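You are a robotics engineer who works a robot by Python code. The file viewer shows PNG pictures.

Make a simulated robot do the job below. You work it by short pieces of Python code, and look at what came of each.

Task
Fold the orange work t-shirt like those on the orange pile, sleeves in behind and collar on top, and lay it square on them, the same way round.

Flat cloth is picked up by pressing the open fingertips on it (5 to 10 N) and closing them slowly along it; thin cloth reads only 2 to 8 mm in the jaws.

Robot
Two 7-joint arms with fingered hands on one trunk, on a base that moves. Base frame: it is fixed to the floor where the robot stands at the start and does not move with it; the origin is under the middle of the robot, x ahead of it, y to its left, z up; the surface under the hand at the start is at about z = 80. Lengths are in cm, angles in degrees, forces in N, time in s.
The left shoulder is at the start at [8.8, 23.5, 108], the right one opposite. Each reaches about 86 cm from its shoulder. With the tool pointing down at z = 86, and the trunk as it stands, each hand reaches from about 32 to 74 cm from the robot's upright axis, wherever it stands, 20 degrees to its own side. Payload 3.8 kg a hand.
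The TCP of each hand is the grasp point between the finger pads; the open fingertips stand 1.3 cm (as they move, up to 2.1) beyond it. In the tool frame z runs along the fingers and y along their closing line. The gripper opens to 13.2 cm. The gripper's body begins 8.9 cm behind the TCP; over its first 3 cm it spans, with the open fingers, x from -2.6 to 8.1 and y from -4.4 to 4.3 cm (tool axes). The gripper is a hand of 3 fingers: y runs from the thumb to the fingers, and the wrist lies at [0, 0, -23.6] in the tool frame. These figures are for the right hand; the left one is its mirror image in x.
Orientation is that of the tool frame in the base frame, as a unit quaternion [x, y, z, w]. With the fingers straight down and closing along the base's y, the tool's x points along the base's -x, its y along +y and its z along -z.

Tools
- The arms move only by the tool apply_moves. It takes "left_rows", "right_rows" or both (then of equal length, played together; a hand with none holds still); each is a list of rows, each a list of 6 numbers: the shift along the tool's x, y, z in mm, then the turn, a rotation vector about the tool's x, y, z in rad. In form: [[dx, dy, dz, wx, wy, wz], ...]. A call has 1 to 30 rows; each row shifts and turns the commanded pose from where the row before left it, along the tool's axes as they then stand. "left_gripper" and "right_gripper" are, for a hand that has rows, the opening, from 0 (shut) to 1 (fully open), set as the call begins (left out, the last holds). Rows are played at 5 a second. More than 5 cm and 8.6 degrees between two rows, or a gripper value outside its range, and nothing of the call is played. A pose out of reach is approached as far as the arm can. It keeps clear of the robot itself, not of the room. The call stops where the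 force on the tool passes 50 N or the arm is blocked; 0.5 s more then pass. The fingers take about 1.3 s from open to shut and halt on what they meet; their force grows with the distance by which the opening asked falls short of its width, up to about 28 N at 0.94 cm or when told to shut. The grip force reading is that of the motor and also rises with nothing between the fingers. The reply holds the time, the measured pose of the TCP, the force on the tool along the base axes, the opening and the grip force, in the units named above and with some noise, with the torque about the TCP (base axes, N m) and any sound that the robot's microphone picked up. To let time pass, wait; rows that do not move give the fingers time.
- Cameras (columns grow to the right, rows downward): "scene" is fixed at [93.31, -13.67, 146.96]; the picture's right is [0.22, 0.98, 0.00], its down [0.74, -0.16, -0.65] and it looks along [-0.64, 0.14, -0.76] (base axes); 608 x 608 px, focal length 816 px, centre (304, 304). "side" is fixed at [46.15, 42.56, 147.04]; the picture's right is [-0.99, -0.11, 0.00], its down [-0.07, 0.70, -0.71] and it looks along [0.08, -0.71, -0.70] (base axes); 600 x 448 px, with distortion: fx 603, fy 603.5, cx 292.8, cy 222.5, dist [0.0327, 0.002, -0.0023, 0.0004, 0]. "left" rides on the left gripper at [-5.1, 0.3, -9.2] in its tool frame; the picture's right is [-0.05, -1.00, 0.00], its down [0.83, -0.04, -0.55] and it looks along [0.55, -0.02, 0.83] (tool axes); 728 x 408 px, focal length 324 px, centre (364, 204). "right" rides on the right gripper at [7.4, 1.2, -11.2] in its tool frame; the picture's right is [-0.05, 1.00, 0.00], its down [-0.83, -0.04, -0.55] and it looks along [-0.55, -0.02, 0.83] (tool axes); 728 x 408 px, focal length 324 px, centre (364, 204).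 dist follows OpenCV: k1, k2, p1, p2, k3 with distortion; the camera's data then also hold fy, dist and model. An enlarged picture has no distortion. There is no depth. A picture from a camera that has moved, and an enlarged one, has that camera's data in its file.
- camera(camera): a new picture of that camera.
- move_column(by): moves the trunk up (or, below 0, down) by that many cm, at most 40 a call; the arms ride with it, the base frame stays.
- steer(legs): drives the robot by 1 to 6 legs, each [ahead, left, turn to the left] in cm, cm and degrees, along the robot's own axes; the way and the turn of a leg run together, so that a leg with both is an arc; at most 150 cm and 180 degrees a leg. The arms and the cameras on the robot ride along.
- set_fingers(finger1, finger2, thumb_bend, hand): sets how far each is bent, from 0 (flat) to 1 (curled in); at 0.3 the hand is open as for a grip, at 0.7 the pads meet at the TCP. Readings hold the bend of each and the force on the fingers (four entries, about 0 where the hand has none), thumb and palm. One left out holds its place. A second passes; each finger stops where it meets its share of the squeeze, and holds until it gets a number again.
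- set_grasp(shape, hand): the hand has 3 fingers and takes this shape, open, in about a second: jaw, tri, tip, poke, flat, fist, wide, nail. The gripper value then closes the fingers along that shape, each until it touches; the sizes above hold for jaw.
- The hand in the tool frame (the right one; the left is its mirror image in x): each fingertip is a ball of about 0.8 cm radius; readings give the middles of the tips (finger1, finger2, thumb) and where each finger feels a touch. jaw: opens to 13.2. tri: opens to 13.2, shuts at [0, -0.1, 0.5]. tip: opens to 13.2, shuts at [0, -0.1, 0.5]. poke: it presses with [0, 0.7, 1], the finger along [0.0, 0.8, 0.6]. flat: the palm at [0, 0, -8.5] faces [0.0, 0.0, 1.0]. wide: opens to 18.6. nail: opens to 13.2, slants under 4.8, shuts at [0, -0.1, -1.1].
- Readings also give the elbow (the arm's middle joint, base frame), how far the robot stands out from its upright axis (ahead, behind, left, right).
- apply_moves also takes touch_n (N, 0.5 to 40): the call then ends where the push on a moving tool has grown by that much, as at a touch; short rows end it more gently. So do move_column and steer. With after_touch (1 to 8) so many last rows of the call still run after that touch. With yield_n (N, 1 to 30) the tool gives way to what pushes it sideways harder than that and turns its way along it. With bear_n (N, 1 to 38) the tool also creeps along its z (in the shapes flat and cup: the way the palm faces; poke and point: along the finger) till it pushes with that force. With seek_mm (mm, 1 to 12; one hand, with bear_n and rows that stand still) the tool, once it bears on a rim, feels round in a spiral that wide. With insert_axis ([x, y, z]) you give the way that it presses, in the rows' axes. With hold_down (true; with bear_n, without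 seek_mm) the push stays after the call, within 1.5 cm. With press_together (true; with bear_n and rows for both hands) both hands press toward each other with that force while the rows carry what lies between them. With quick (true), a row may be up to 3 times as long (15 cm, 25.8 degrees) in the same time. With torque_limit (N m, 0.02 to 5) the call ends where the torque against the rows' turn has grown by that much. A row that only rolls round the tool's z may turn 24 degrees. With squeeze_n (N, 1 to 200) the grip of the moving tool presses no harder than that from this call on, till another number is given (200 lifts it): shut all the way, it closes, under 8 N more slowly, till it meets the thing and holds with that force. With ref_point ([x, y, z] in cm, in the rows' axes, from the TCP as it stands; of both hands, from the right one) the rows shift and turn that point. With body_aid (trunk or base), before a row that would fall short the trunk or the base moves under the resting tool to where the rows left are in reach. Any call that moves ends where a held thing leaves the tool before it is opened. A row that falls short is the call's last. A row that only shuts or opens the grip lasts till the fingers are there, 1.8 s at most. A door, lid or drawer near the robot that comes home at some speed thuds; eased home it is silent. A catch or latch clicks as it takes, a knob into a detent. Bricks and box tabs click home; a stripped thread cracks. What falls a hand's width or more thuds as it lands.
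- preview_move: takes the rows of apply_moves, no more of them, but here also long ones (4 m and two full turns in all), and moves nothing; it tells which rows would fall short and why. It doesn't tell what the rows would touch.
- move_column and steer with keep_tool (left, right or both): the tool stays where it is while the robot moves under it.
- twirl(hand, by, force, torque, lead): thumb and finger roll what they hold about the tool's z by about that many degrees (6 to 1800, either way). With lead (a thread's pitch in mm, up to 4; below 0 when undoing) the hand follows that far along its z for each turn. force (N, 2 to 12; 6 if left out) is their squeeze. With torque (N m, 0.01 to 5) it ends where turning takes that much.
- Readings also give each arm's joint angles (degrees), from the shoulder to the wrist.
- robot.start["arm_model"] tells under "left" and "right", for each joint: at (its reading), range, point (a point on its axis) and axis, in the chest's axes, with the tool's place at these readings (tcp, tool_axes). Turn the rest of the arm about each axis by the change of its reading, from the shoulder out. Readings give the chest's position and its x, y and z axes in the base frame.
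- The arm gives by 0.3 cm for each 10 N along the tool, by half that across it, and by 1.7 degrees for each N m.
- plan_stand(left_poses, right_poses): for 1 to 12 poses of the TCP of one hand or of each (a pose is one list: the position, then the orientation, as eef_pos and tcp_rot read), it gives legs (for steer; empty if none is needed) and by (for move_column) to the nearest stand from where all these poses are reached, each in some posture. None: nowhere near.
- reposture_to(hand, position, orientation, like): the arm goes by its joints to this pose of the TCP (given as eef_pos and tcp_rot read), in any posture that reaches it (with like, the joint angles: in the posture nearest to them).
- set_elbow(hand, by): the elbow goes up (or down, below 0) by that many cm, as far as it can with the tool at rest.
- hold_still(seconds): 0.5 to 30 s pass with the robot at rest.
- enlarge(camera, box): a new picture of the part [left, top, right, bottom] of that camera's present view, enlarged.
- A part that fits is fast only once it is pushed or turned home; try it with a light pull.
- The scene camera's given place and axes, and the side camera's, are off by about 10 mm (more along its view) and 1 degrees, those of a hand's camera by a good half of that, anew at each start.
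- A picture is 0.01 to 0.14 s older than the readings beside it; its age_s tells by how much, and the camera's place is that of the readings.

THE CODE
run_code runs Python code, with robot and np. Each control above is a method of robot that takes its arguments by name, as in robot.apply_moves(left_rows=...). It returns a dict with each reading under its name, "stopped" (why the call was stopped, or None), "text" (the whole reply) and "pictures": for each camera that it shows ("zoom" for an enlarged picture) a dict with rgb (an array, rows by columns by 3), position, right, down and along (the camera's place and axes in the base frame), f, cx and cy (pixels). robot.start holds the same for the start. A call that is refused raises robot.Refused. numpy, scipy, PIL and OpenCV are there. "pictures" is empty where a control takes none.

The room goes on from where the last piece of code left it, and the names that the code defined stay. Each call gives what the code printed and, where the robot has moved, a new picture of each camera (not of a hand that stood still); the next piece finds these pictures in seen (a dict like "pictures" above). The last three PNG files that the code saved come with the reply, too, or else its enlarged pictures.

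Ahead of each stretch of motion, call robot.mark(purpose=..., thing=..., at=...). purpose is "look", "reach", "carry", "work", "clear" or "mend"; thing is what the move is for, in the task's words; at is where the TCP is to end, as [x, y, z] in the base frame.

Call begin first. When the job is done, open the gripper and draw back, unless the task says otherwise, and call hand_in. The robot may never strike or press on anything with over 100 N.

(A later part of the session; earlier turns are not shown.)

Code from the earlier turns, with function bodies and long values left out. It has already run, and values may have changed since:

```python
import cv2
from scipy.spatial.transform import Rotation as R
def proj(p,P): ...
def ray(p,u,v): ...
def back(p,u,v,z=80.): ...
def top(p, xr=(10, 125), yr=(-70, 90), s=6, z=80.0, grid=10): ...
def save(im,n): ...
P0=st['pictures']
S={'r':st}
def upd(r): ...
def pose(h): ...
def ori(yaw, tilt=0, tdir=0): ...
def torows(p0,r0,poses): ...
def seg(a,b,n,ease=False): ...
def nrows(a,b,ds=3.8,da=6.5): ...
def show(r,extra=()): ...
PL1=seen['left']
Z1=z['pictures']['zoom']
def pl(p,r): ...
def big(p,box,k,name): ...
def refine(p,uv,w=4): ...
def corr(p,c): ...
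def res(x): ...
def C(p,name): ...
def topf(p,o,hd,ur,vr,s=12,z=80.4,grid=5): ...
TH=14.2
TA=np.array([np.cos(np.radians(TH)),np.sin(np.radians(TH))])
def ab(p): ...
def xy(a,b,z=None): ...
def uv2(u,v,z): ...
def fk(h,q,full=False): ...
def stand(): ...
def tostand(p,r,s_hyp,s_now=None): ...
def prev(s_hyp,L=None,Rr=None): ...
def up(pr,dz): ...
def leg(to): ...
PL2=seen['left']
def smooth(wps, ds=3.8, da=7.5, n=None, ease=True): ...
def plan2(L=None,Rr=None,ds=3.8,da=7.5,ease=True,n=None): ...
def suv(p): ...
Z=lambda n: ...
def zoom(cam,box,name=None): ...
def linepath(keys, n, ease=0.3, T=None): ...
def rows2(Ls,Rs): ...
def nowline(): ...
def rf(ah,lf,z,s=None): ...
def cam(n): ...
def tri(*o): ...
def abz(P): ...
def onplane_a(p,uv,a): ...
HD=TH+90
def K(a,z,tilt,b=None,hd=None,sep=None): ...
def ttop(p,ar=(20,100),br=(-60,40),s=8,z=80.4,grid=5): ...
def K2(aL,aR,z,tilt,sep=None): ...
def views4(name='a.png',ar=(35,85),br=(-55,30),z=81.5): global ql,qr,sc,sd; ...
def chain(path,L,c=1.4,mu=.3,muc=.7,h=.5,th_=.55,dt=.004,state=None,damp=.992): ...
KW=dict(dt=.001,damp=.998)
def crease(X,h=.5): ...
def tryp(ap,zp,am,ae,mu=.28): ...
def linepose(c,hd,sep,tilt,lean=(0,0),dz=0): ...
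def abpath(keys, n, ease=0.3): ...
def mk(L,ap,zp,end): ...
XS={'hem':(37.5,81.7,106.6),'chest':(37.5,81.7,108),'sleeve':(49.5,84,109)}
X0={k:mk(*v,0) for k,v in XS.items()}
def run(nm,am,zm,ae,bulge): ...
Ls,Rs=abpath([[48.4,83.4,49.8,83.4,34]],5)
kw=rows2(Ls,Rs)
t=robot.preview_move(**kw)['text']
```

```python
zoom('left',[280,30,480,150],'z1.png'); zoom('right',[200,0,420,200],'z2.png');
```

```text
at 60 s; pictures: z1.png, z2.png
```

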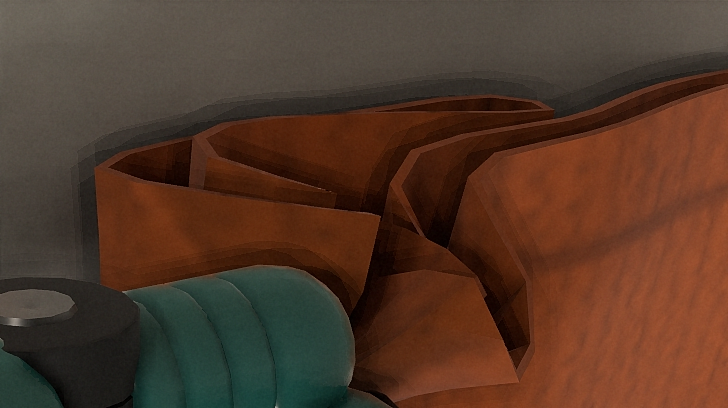

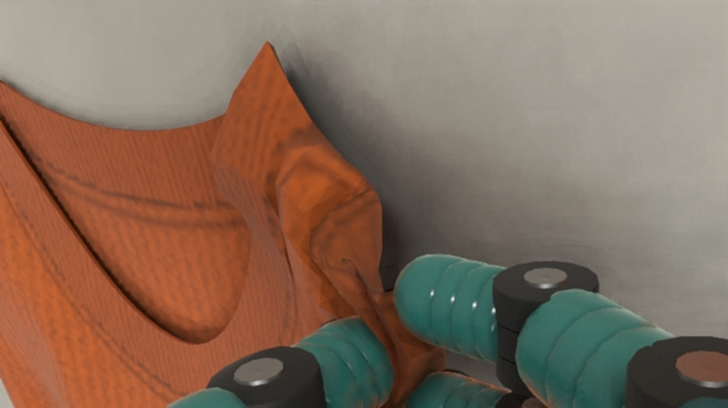

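```python
a,b=pose('left'),pose('right')
def off(p,da,dz): return (p[0]+np.r_[TA*da,dz],p[1])
Ls=[a,a,off(a,-.8,0),off(a,-2,.5),(off(a,-3,2)[0],ori(HD,31,TH)),(off(a,-3.5,4.5)[0],ori(HD,27,TH)),(off(a,-3.5,7)[0],ori(HD,23,TH))]
Rs=[b,b,off(b,-.8,0),off(b,-2,.5),(off(b,-3,2)[0],ori(HD,31,TH)),(off(b,-3.5,4.5)[0],ori(HD,27,TH)),(off(b,-3.5,7)[0],ori(HD,23,TH))]
kw=rows2(Ls,Rs); t=robot.preview_move(**kw)['text']; print(t[:300])
if 'every row' in t:
    robot.mark(purpose='clear',thing='orange work t-shirt',at=[float(v) for v in Ls[-1][0]])
    r=upd(robot.apply_moves(left_gripper=.24,right_gripper=.24,**kw)); show(r); views4(ar=(40,90),z=81.3); zoom('side',[20,140,320,448],'z1.png')
```

```text
max step 25.5 4.0
every row is in reach
left fingertips at the last pose, as now bent (base frame): [[39.3, 29.1, 90.1], [39.5, 26.7, 89.9], [40.1, 28.1, 90.4]]
right fingertips at the last pose, as now bent (base frame): [[55.8, -32.8, 89.9], [55.3, -30.5, 89.9], [57.0, -31.3, 90.6]]
time 62.2
stopped None
left_eef_pos [39.24, 27.89, 90.45]
left_force [-0.1, 0.5, 0.6]
left_width 3.15
left_gripper_force 0.0
left_joint angles [103.6, 104.3, -72.2, 136.7, -98.4, 69.4, 62.1]
right_eef_pos [55.84, -31.61, 90.49]
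right_force [-0.3, -2.2, -0.7]
right_width 3.22
right_gripper_force 0.0
right_joint angles [101.2, 103.9, -70.1, 133.4, -97.3, 69.1, 59.1]
at 62 s; pictures: scene, right, left, side, a.png, z1.png
```

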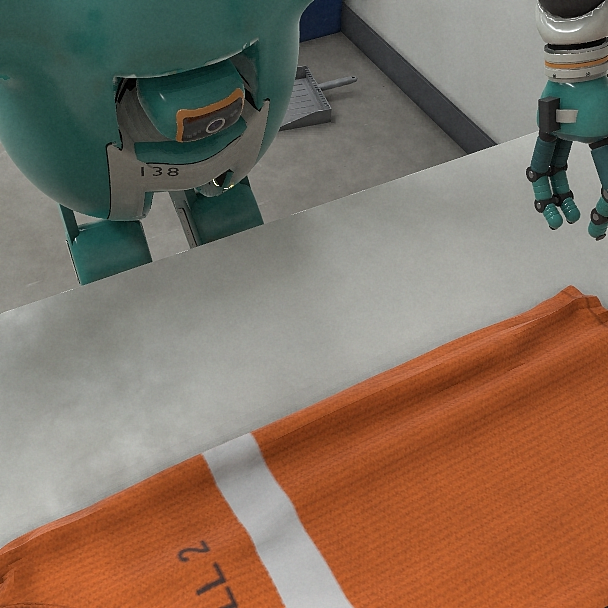

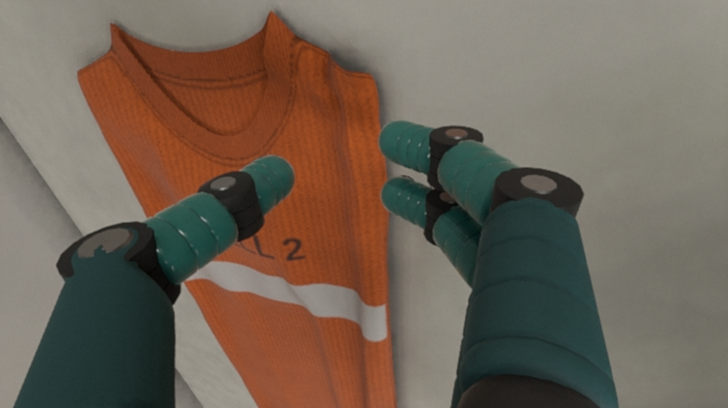

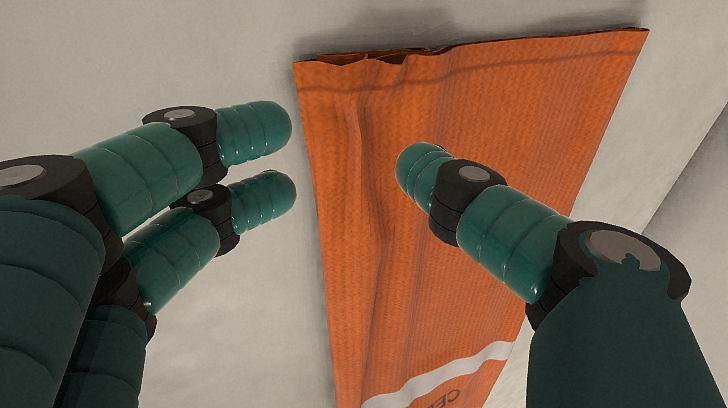

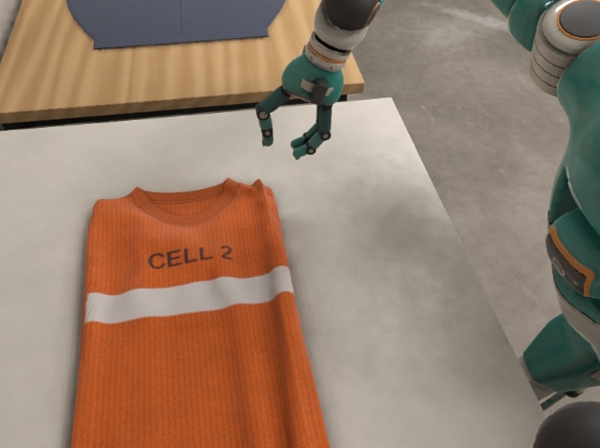

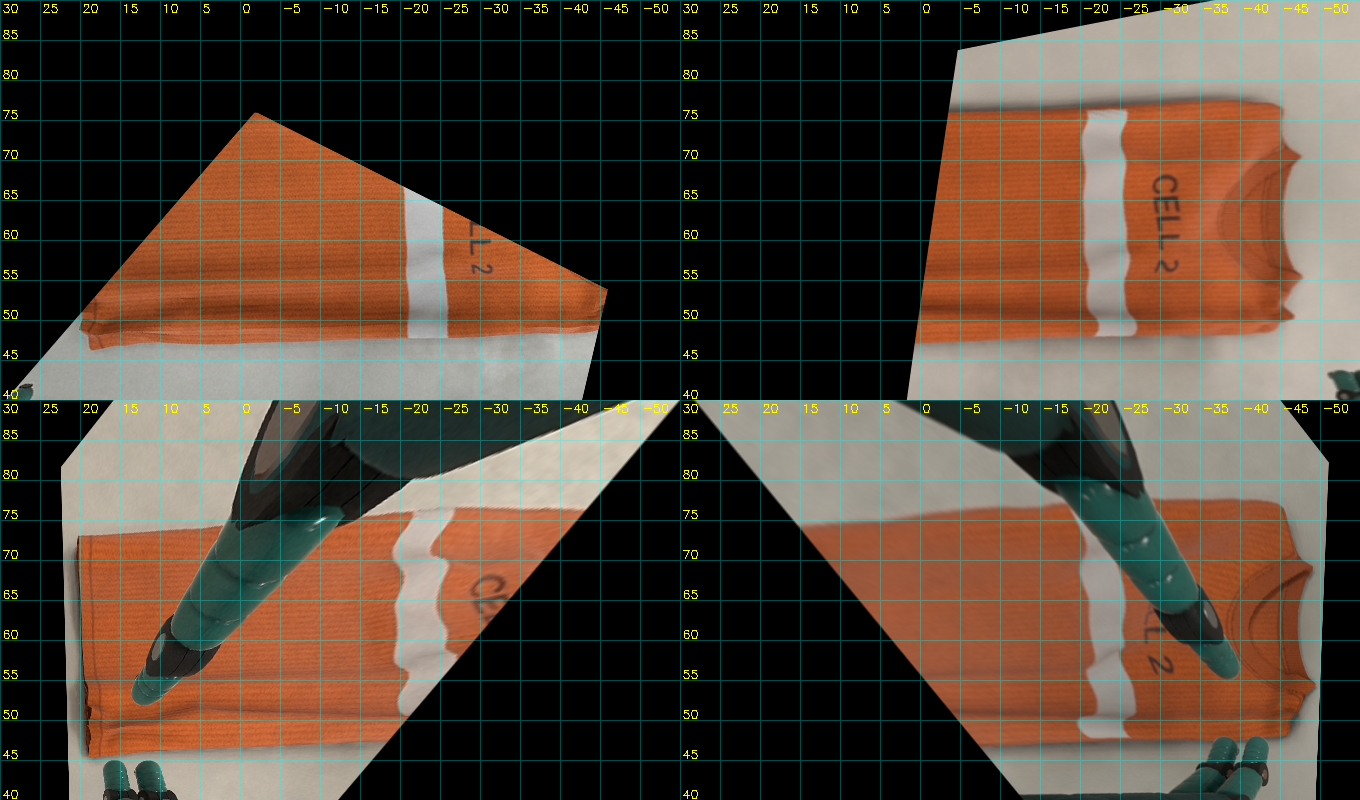

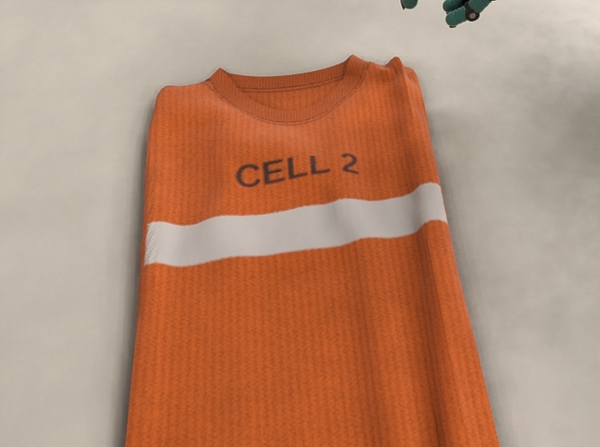

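```python
print(S['r']['left_elbow'],S['r']['right_elbow'],S['r']['stands out'],stand())
zz=C(zoom('scene',[300,0,520,160],'z1.png'),'scene')
big(P0['left'],(200,300,380,408),5,'z2.png')
A=cv2.resize(PL2['rgb'][250:408,570:728],None,fx=5,fy=5,interpolation=cv2.INTER_CUBIC); save(A,'z3.png')
```

```text
[6.49, 43.4, 115.98] [33.39, -60.3, 115.8] [51.0, 28.0, 61.0, 61.0] [  3.23 -12.7   14.  ]
at 62 s; pictures: z1.png, z2.png, z3.png
```

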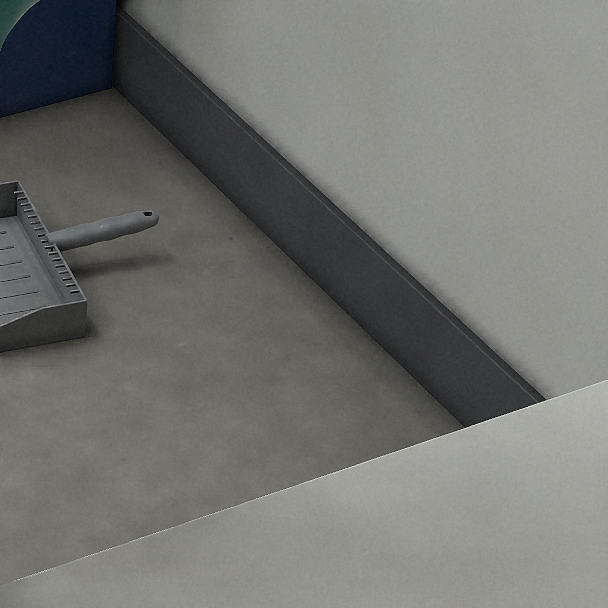

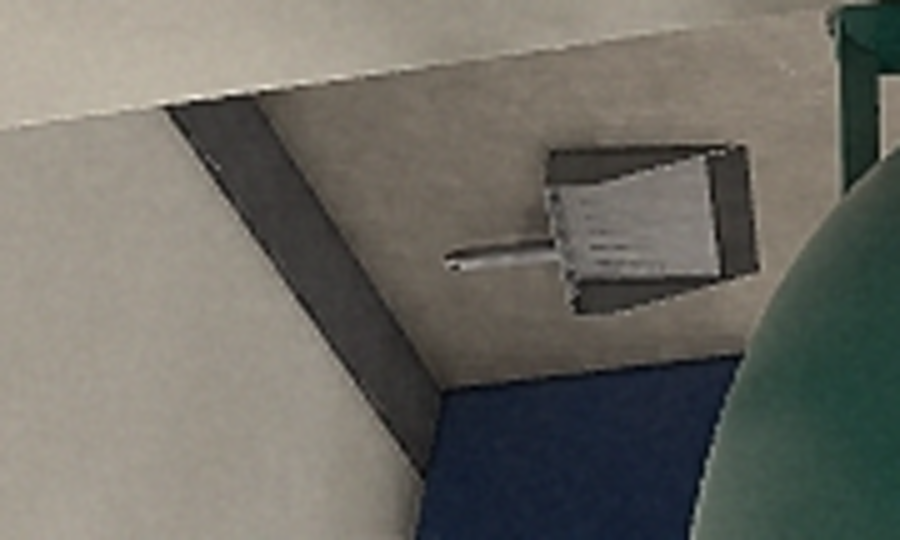

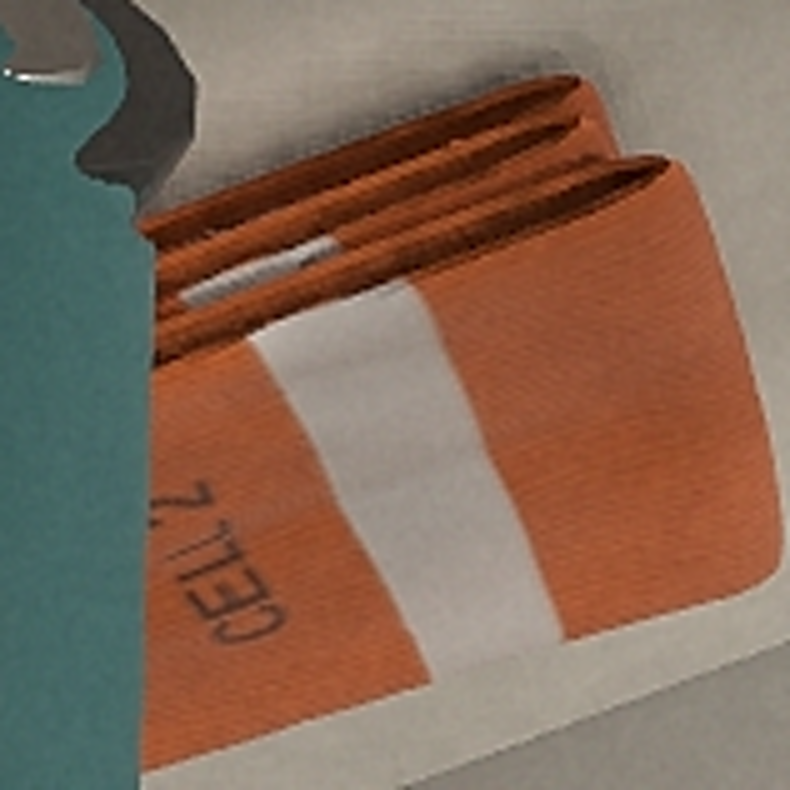

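```python
q1=C(Z1,'left'); q2=C(PL2,'left')
for n,u2,u1 in[('stripe R fold',(410,281),(501,167)),('stripe R collar',(248,338),(444,148)),('stripe L fold',(564,640),(405,360)),('stripe L collar',(431,682),(361,350)),('fold R',(680,160),(589,188)),('fold L',(778,578),(468,372)),('2',(207,484),(372,203)),('C',(275,640),(338,296))]:
    P,e=tri((q1,u1),(q2,(570+u2[0]/5,250+u2[1]/5))); print(n,P.round(1),e)
print('wall',[ab(back(zz,*uv,0)).tolist() for uv in[(114,88),(300,268),(466,426)]])
q0=C(P0['left'],'left'); print('wall',[ab(back(q0,200+u/5,300+v/5,0)).tolist() for u,v in[(256,97),(441,391)]])
q=C(PL1,'left'); print('wall',[ab(back(q,*uv,0)).tolist() for uv in[(655,238),(727,243)]])
print('bottom shirt',back(q2,570+575/5,250+75/5,80.5).round(1),back(q1,578,167,80.5).round(1),back(q1,232,44,80.5).round(1))
save(np.hstack([top(q1,(27,72),(42,86),s=14,z=zq,grid=5) for zq in(84.5,85.5)]),'a.png')
```

```text
stripe R fold [40.8 48.4 85.8] [np.float64(1.0), np.float64(0.6)]
stripe R collar [45.5 48.4 85.8] [np.float64(0.2), np.float64(0.1)]
stripe L fold [40.3 73.7 86.5] [np.float64(0.6), np.float64(0.5)]
stripe L collar [45.  73.2 86.8] [np.float64(0.2), np.float64(0.1)]
fold R [33.1 48.1 85.3] [np.float64(2.2), np.float64(1.6)]
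fold L [33.5 73.2 86.6] [np.float64(1.8), np.float64(1.4)]
2 [48.9 55.1 86.3] [np.float64(2.9), np.float64(1.5)]
C [49.1 66.2 86.8] [np.float64(0.7), np.float64(0.4)]
wall [[-133.2, 92.1], [-90.3, 92.5], [-58.4, 93.1]]
wall [[-77.4, 93.9], [-138.3, 94.2]]
wall [[-94.0, 93.4], [-130.6, 91.7]]
bottom shirt [32.4 50.1 80.5] [32.7 49.3 80.5] [62.8 48.9 80.5]
at 62 s; pictures: a.png
```

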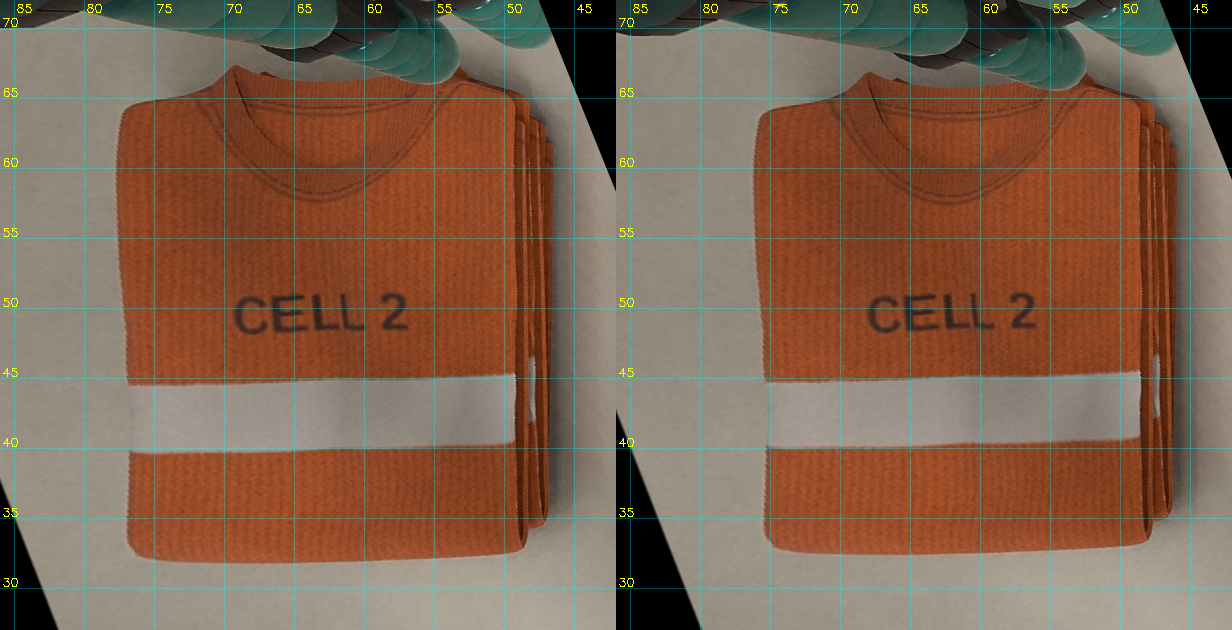

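```python
S3=list(xy(6,-3))+[TH-25]
cm=xy(61.7,-12.4,81.6); HD3=TH+2.8; SEP3=20.6
Lg,Rg=linepose(cm,HD3,SEP3,0)
print(prev(S3,[up(Lg,6),Lg,up(Lg,15)],[up(Rg,6),Rg,up(Rg,15)])['text'][:300])
PY=62.5; HD4=91.3
for a0,b0,h0 in[(7,33,14),(7,33,22),(7,30,18),(5,33,18),(7,36,14)]:
    S4=list(xy(a0,b0))+[h0]
    w=[linepose([55,PY-3,121],HD4,SEP3,40),linepose([70,PY,119],HD4,SEP3,52),linepose([50,PY,102],HD4,SEP3,42),linepose([34,PY,88.5],HD4,SEP3,25)]
    print(a0,b0,h0,prev(S4,[i[0] for i in w],[i[1] for i in w])['text'].split('fingertips')[0][:420])
```

```text
every row is in reach
left fingertips at the last pose, as now bent (base frame): [[59.4, 24.5, 95.9], [57.6, 22.9, 96.0], [61.8, 20.0, 96.1]]
right fingertips at the last pose, as now bent (base frame): [[42.4, 9.3, 96.1], [44.2, 10.9, 96.0], [46.5, 6.4, 96.2]]
7 33 14 every row is in reach
left 
7 33 22 every row is in reach
left 
7 30 18 every row is in reach
left 
5 33 18 every row is in reach
left 
7 36 14 every row is in reach
left
at 62 s; pictures: scene, side
```

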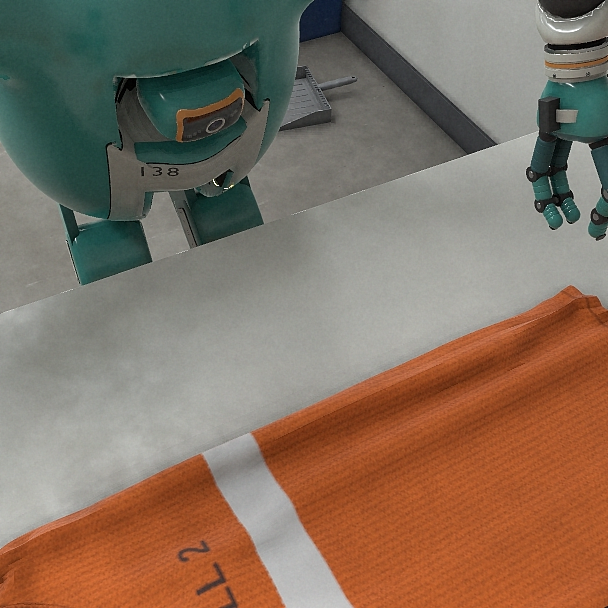

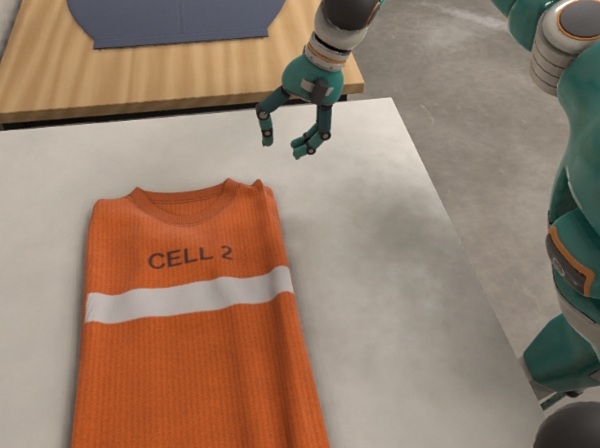

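```python
for ahd in(72,76,80):
    l,r_=linepose(rf(ahd,0,82),stand()[2]+90,47,0)
    print(ahd,robot.plan_stand(left_poses=[pl(*l)],right_poses=[pl(*r_)])['text'].replace('\n',' '))
l,r_=linepose([70,PY,119],HD4,SEP3,52); l2,r2=linepose([34,PY,88.5],HD4,SEP3,25)
print(robot.plan_stand(left_poses=[pl(*l),pl(*l2)],right_poses=[pl(*r_),pl(*r2)])['text'])
print(leg(S3))
```

```text
72 legs: [[7.5, 0.0, 0.0]] by: 0.0
76 legs: None by: None
80 legs: None by: None
legs: [[15.0, 45.0, 0.0]]
by: 10.0
[3.6643325061031677, 11.253991364644689, -24.8]
at 62 s; pictures: scene, side
```

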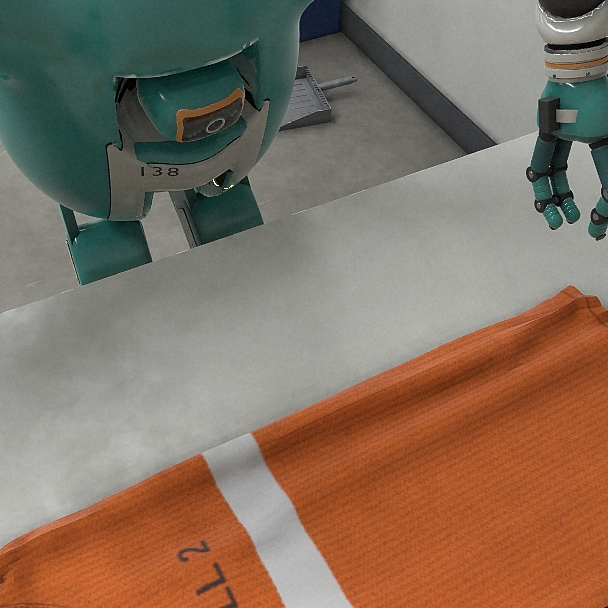

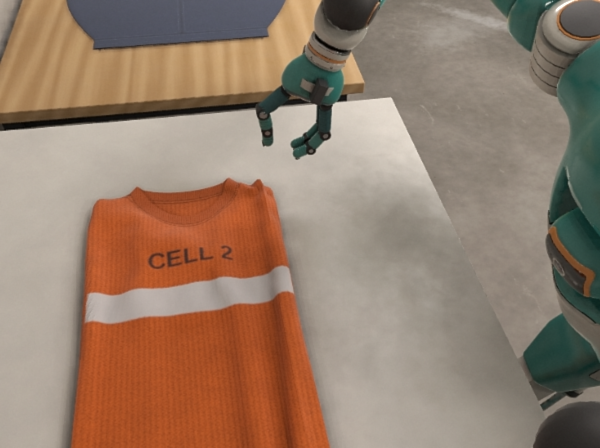

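```python
S3=list(xy(5.5,-3))+[TH-25]
robot.mark(purpose='reach',thing='orange work t-shirt',at=[float(v) for v in Lg[0]])
r=upd(robot.steer(legs=[leg(S3)])); show(r,['robot x, y, heading'])
kw=plan2([up(Lg,6.5)],[up(Rg,6.5)]); t=robot.preview_move(**kw)['text']; print(len(kw['left_rows']),t[:300])
if 'every row' in t and not r['stopped']:
    r=upd(robot.apply_moves(left_gripper=.42,right_gripper=.42,**kw)); show(r,['left_wrist_torque','right_wrist_torque']); views4(ar=(40,90),z=81.3)
```

```text
time 64.1
stopped None
left_eef_pos [55.84, 19.88, 90.37]
left_force [-0.3, 0.8, 0.6]
left_width 3.15
left_gripper_force 0.1
left_joint angles [103.6, 104.3, -72.3, 136.8, -98.6, 69.3, 62.2]
right_eef_pos [45.62, -41.0, 90.41]
right_force [-1.0, -1.6, -0.7]
right_width 3.22
right_gripper_force 0.1
right_joint angles [101.1, 103.9, -70.1, 133.5, -97.5, 69.0, 59.2]
robot x, y, heading [5.72, -1.44, -10.6]
13 every row is in reach
left fingertips at the last pose, as now bent (base frame): [[73.1, 8.8, 87.5], [70.8, 8.1, 87.6], [73.4, 3.7, 87.7]]
right fingertips at the last pose, as now bent (base frame): [[51.2, 2.0, 87.6], [53.5, 2.7, 87.5], [53.8, -2.3, 87.7]]
time 67.2
stopped None
left_eef_pos [72.61, 6.09, 88.14]
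left_force [0.2, 0.5, 0.4]
left_width 5.5
left_gripper_force 0.1
left_joint angles [112.8, 51.9, -75.1, 63.4, -85.5, 91.8, -25.5]
right_eef_pos [53.05, 0.07, 88.08]
right_force [-0.6, -0.6, -0.1]
right_width 5.54
right_gripper_force 0.1
right_joint angles [118.8, 22.8, -71.7, 82.4, -88.1, 93.5, 147.7]
left_wrist_torque [-0.1, 0.03, 0.06]
right_wrist_torque [0.07, -0.12, -0.02]
at 67 s; pictures: scene, right, left, side, a.png
```

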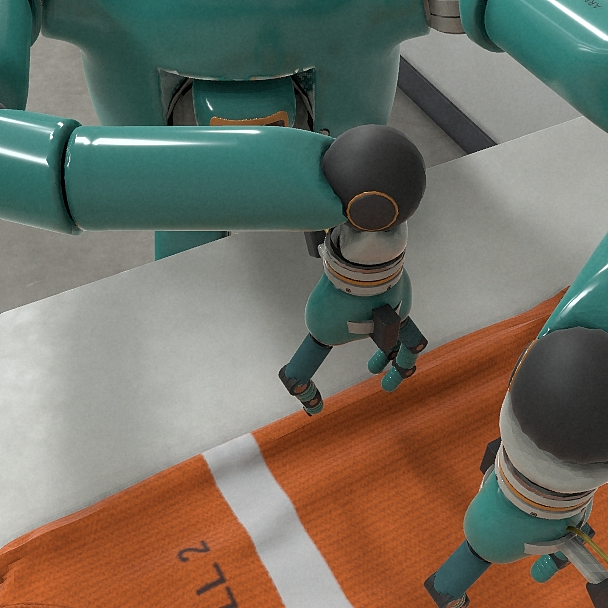

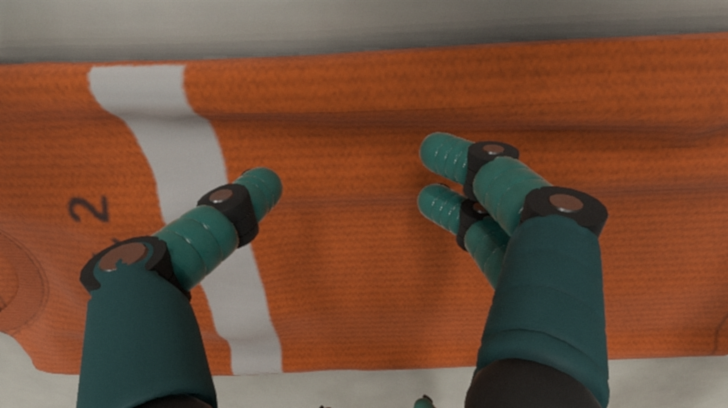

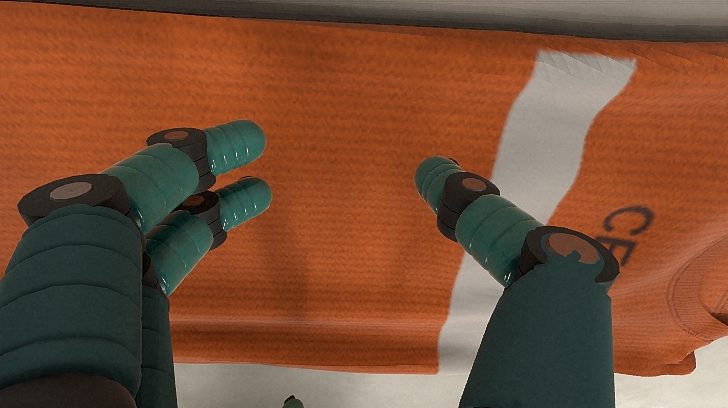

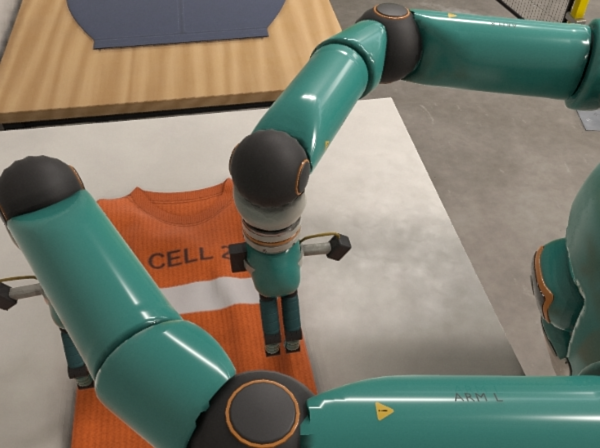

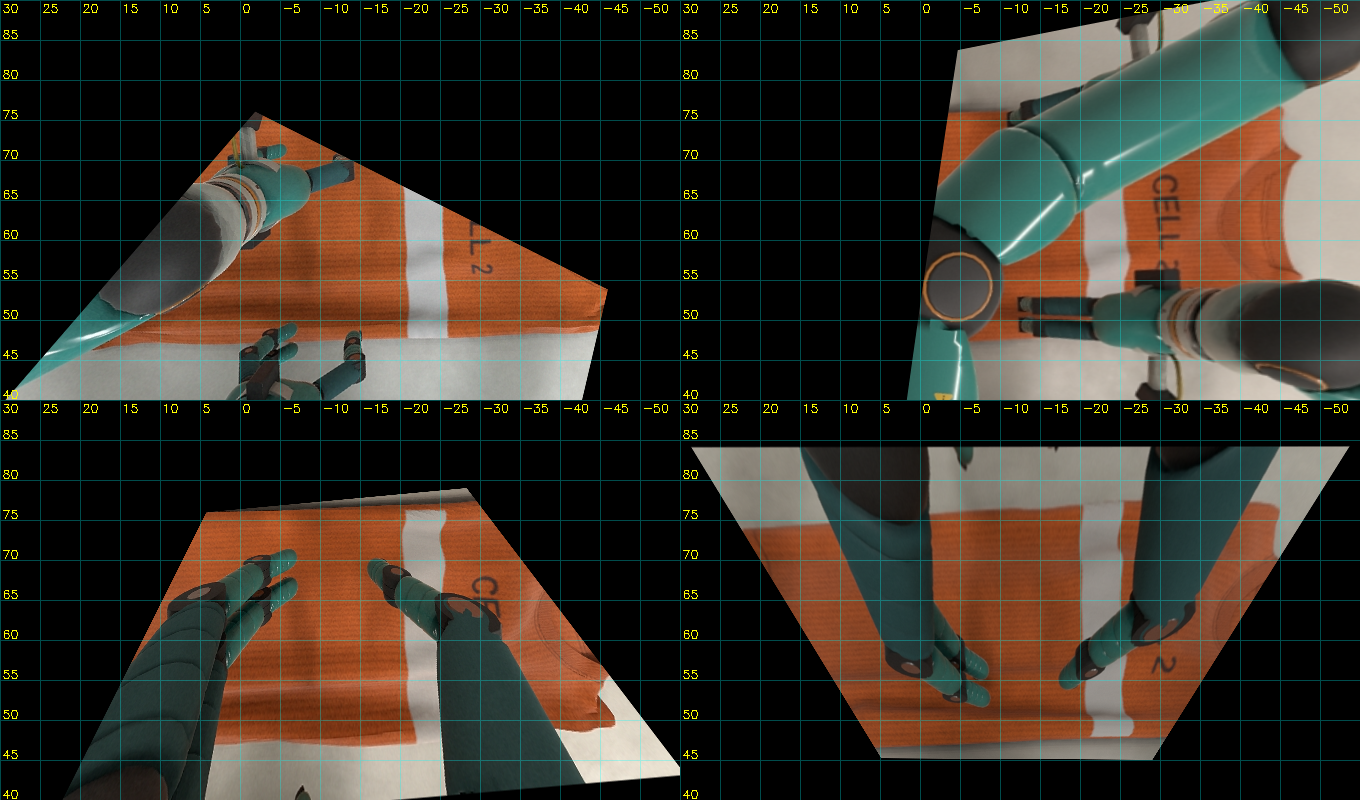

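```python
roll=R.from_rotvec([-.03,0,0])
Lq=(xy(72.3,-12.1,82.9),ori(TH+1.8)*R.from_rotvec([-.025,0,0])); Rq=(xy(51.6,-12.7,82.9),ori(TH+1.8)*roll)
robot.mark(purpose='reach',thing='orange work t-shirt',at=[float(v) for v in xy(72.3,-12.1,81.6)])
r=upd(robot.apply_moves(**plan2([Lq],[Rq],ds=1.6,da=3))); show(r)
r=upd(robot.apply_moves(left_rows=Z(8),right_rows=Z(8),bear_n=8)); show(r,['left_wrist_torque','right_wrist_torque'])
```

```text
time 68.6
stopped None
left_eef_pos [73.11, 5.97, 82.85]
left_force [0.4, 0.3, 0.1]
left_width 5.5
left_gripper_force 0.1
left_joint angles [108.8, 48.9, -76.6, 60.6, -87.9, 87.7, -27.6]
right_eef_pos [53.11, 0.34, 82.92]
right_force [0.0, -0.6, 0.1]
right_width 5.54
right_gripper_force 0.0
right_joint angles [113.7, 22.2, -74.1, 82.7, -91.8, 88.3, 147.9]
time 70.7
stopped None
left_eef_pos [73.13, 6.02, 81.52]
left_force [0.6, 1.2, 8.4]
left_width 5.5
left_gripper_force 0.0
left_joint angles [107.6, 48.7, -76.8, 60.7, -88.5, 86.1, -27.8]
right_eef_pos [53.11, 0.38, 81.56]
right_force [0.2, -1.1, 8.9]
right_width 5.54
right_gripper_force 0.1
right_joint angles [112.6, 21.6, -75.1, 82.3, -93.0, 87.3, 147.9]
left_wrist_torque [-0.11, 0.06, 0.12]
right_wrist_torque [-0.2, -0.11, 0.0]
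at 71 s; pictures: scene, right, left, side
```

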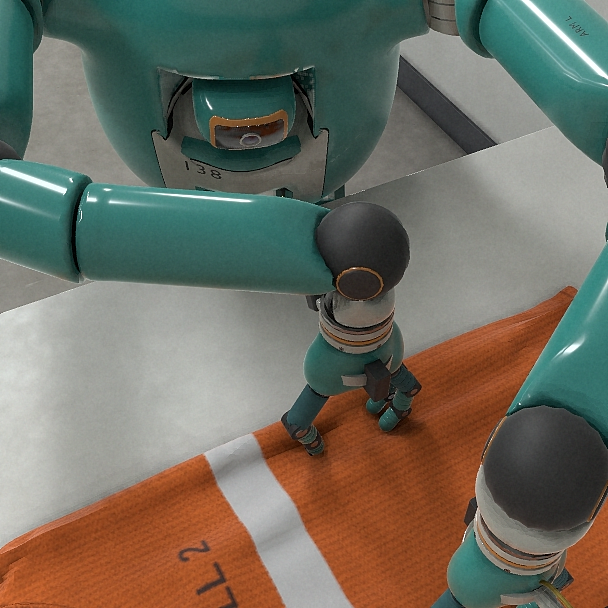

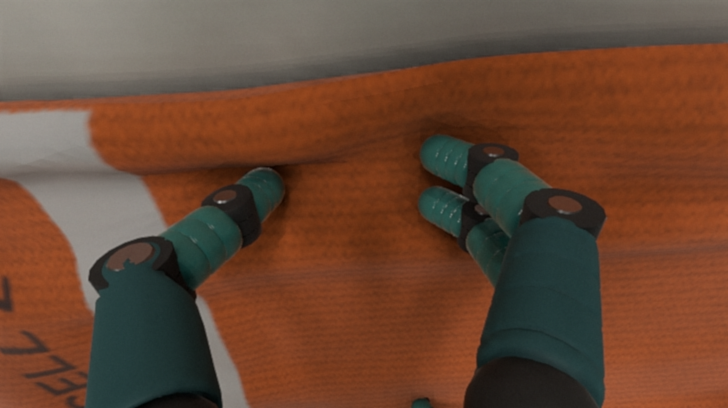

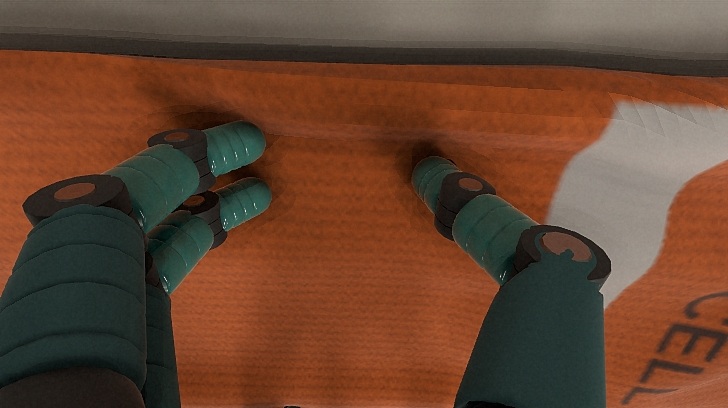

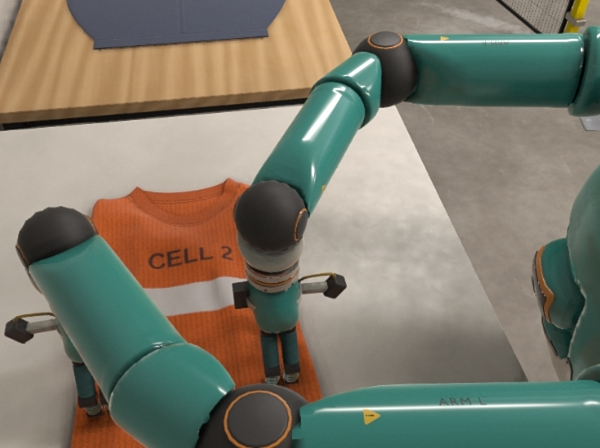

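```python
r=upd(robot.apply_moves(left_rows=Z(12),right_rows=[[0,0,0,.014,0,0]]+Z(11),bear_n=8,left_gripper=0,right_gripper=0,squeeze_n=7.5))
show(r,['left_fingertips','right_fingertips'])
zoom('left',[220,20,460,220],'z1.png'); zoom('right',[220,30,460,230],'z2.png');
```

```text
time 73.6
stopped None
left_eef_pos [73.13, 5.99, 81.58]
left_force [-0.3, 0.6, 7.2]
left_width 0.64
left_gripper_force 7.8
left_joint angles [107.7, 48.6, -76.8, 60.6, -88.5, 86.2, -27.9]
right_eef_pos [53.06, 0.53, 81.68]
right_force [-0.6, -0.1, 6.7]
right_width 0.48
right_gripper_force 7.7
right_joint angles [113.0, 21.2, -75.1, 82.0, -92.9, 87.6, 148.0]
left_fingertips [[-1.18, 1.12, 0.62], [1.16, 1.23, 0.55], [-0.02, -1.23, 0.37]]
right_fingertips [[1.2, 0.99, 0.55], [-1.16, 0.97, 0.63], [-0.01, -1.52, 0.34]]
at 74 s; pictures: scene, right, left, side, z1.png, z2.png
```

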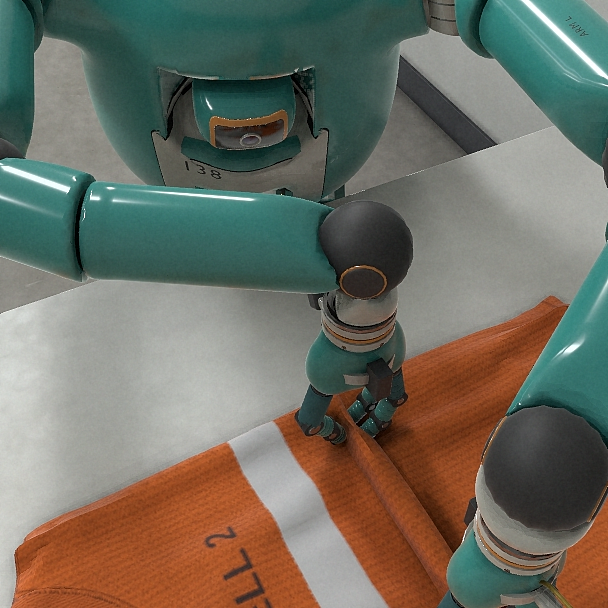

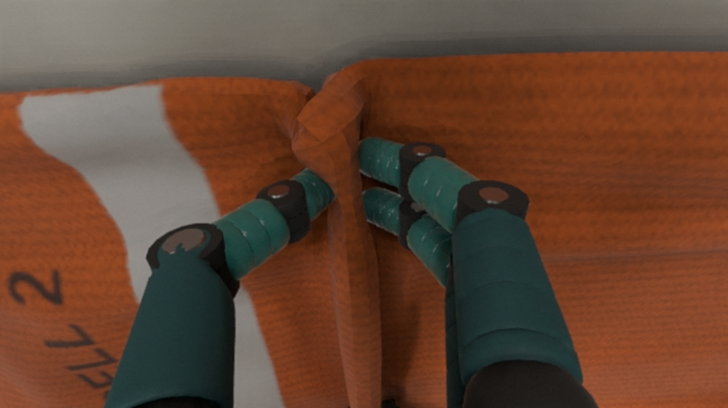

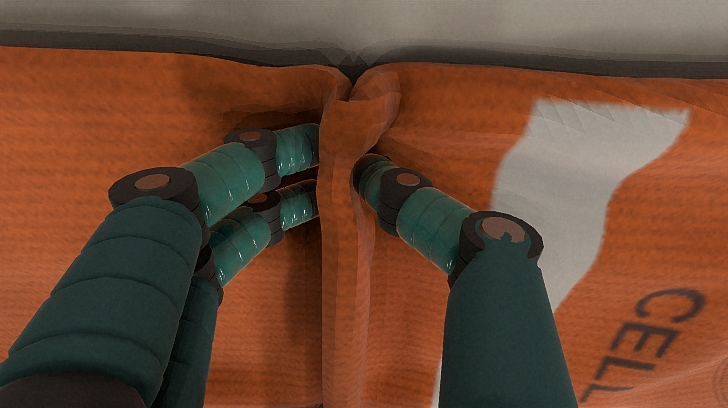

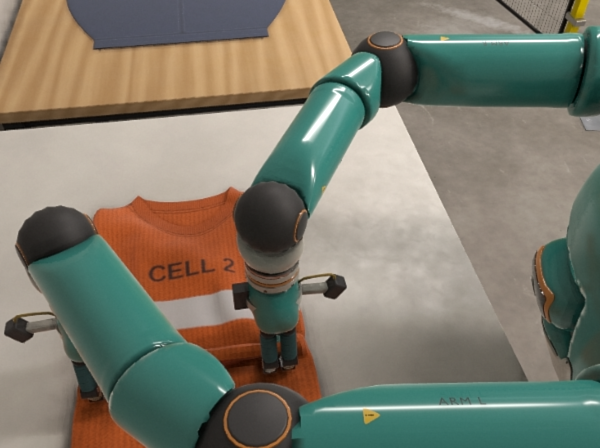

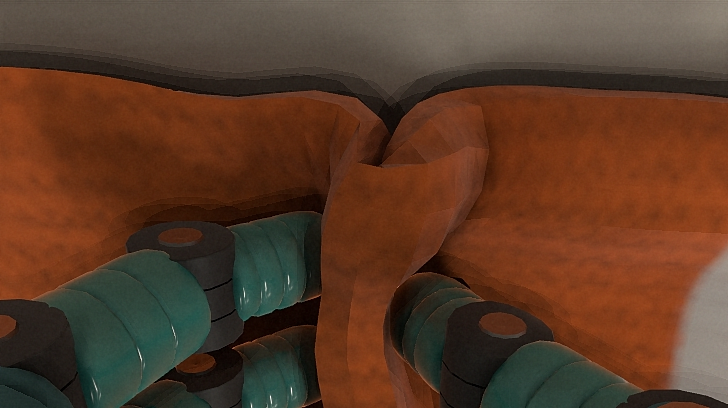

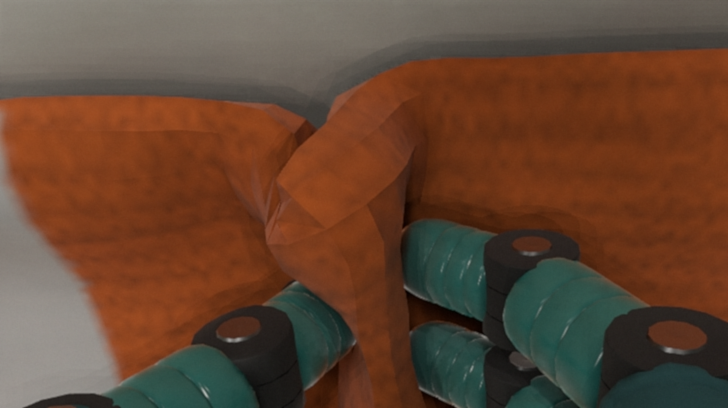

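```python
r=upd(robot.apply_moves(left_rows=Z(3),right_rows=Z(3),left_gripper=0,right_gripper=0,squeeze_n=22)); show(r)
k0=nowline(); print(k0); SEP3=k0[4]
S4=list(xy(5.5,33))+[18.]
cw,rw=tostand([56,PY,122.5],R.from_euler('z',HD4,degrees=True),S4); hdw=rw.as_euler('zyx',degrees=True)[0]; print(cw,hdw)
kA=[k0[0],k0[1],98,k0[3],SEP3,0,0,0]
for ln,tl in[(0,8),(6,8),(10,12)]:
    keys=[kA,[k0[0]+1.5,k0[1]-1.2,112,k0[3]+9,SEP3,tl,ln,ln],[k0[0]+4.5,k0[1]-4,120,k0[3]+27,SEP3,tl+14,ln,ln],list(cw)+[hdw,SEP3,38,0,0]]
    Ls,Rs=linepath(keys,16); l,r_=linepose(kA[:3],kA[3],SEP3,0)
    print(ln,tl,robot.preview_move(**rows2([l]+Ls,[r_]+Rs))['text'].split('fingertips')[0][:500])
Ls,Rs=linepath([k0+[0,0,0],kA],9); kw=rows2(Ls,Rs)
robot.mark(purpose='work',thing='orange work t-shirt',at=[float(v) for v in Ls[-1][0]])
r=upd(robot.apply_moves(**kw)); show(r)
```

```text
time 74.5
stopped None
left_eef_pos [73.15, 5.97, 81.55]
left_force [0.0, 0.3, 7.2]
left_width 0.6
left_gripper_force 22.0
left_joint angles [107.6, 48.6, -76.8, 60.6, -88.5, 86.2, -27.9]
right_eef_pos [53.09, 0.48, 81.63]
right_force [-0.4, -0.4, 6.8]
right_width 0.53
right_gripper_force 22.1
right_joint angles [112.9, 21.3, -75.2, 82.0, -93.0, 87.6, 148.0]
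[np.float64(63.120000000000005), np.float64(3.2249999999999996), np.float64(81.59), np.float64(15.305859269634226), np.float64(20.79783883003232)]
[ 71.28131408  -3.93825802 122.5       ] 62.69999999999998
max step 164.5 6.2
0 8 every row is in reach
left 
max step 164.5 5.8
6 8 every row is in reach
left 
max step 164.5 5.5
10 12 every row is in reach
left 
max step 20.9 1.4
time 76.8
stopped None
left_eef_pos [73.11, 5.97, 97.57]
left_force [0.1, 0.6, -0.2]
left_width 0.57
left_gripper_force 22.3
left_joint angles [121.6, 50.0, -73.1, 54.7, -84.0, 101.7, -31.4]
right_eef_pos [53.03, 0.48, 97.6]
right_force [0.0, -0.6, -0.6]
right_width 0.51
right_gripper_force 22.5
right_joint angles [129.5, 23.6, -69.7, 76.8, -78.7, 99.0, 147.0]
at 77 s; pictures: scene, right, left, side
```

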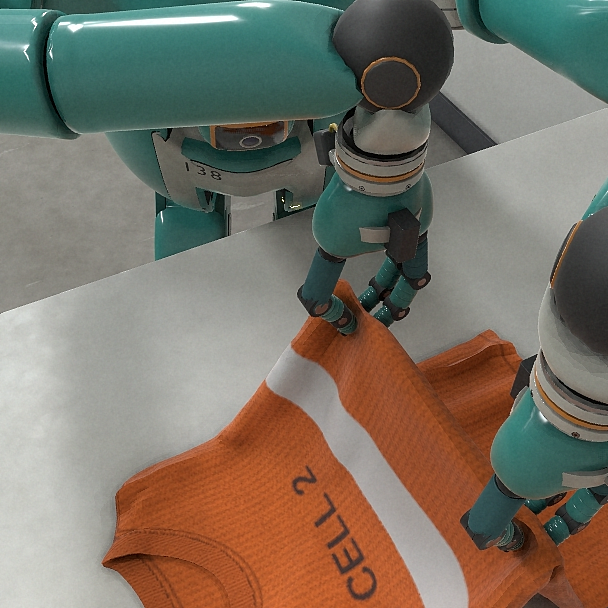

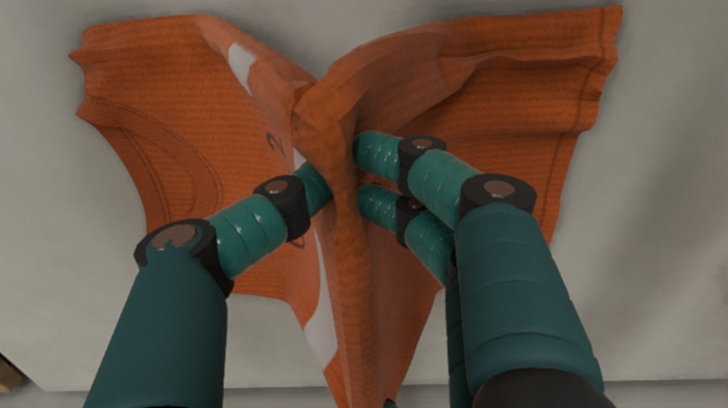

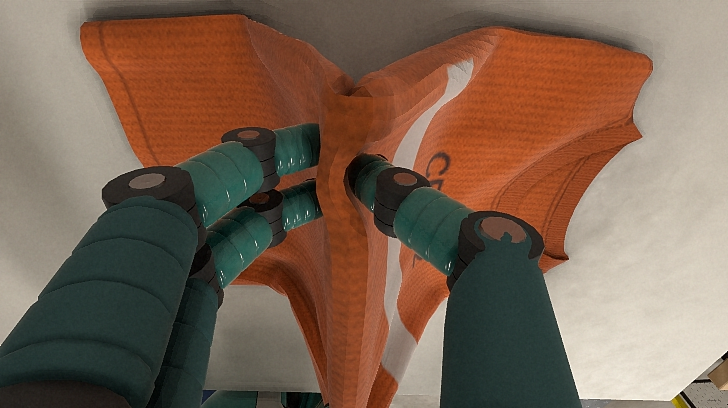

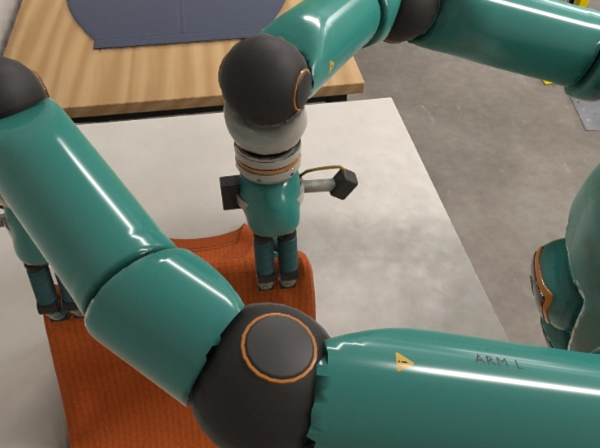

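```python
k0=nowline()
keys=[k0+[0,0,0],[k0[0]+1.5,k0[1]-1.2,111,k0[3]+7,SEP3,10,3,3],[k0[0]+4.5,k0[1]-4,118.5,k0[3]+25,SEP3,28,3,3],[cw[0],cw[1],121.5,hdw,SEP3,50,0,0]]
Ls,Rs=linepath(keys,18); kw=rows2(Ls,Rs); t=robot.preview_move(**kw)['text']; print(t[:300])
if 'every row' in t:
    robot.mark(purpose='work',thing='orange work t-shirt',at=[float(v) for v in Ls[-1][0]])
    r=upd(robot.apply_moves(**kw)); show(r,['stands out','left_elbow','right_elbow'])
```

```text
max step 21.6 5.9
every row is in reach
left fingertips at the last pose, as now bent (base frame): [[76.3, 6.5, 120.4], [75.2, 4.4, 120.5], [76.9, 4.9, 122.2]]
right fingertips at the last pose, as now bent (base frame): [[65.9, -14.2, 120.5], [67.0, -12.1, 120.6], [67.6, -13.7, 122.3]]
time 81.6
stopped None
left_eef_pos [76.03, 5.26, 121.58]
left_force [0.0, 0.0, -0.7]
left_width 0.6
left_gripper_force 22.0
left_joint angles [131.1, 71.1, -62.1, 83.0, -95.8, 76.1, 28.7]
right_eef_pos [66.61, -13.17, 121.51]
right_force [-1.4, -1.4, -1.7]
right_width 0.51
right_gripper_force 21.9
right_joint angles [156.2, 35.9, -88.8, 73.0, -100.1, 93.5, 81.9]
stands out [70.0, 28.0, 50.0, 30.0]
left_elbow [44.79, 34.11, 121.09]
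right_elbow [34.1, -29.18, 130.29]
at 82 s; pictures: scene, right, left, side
```

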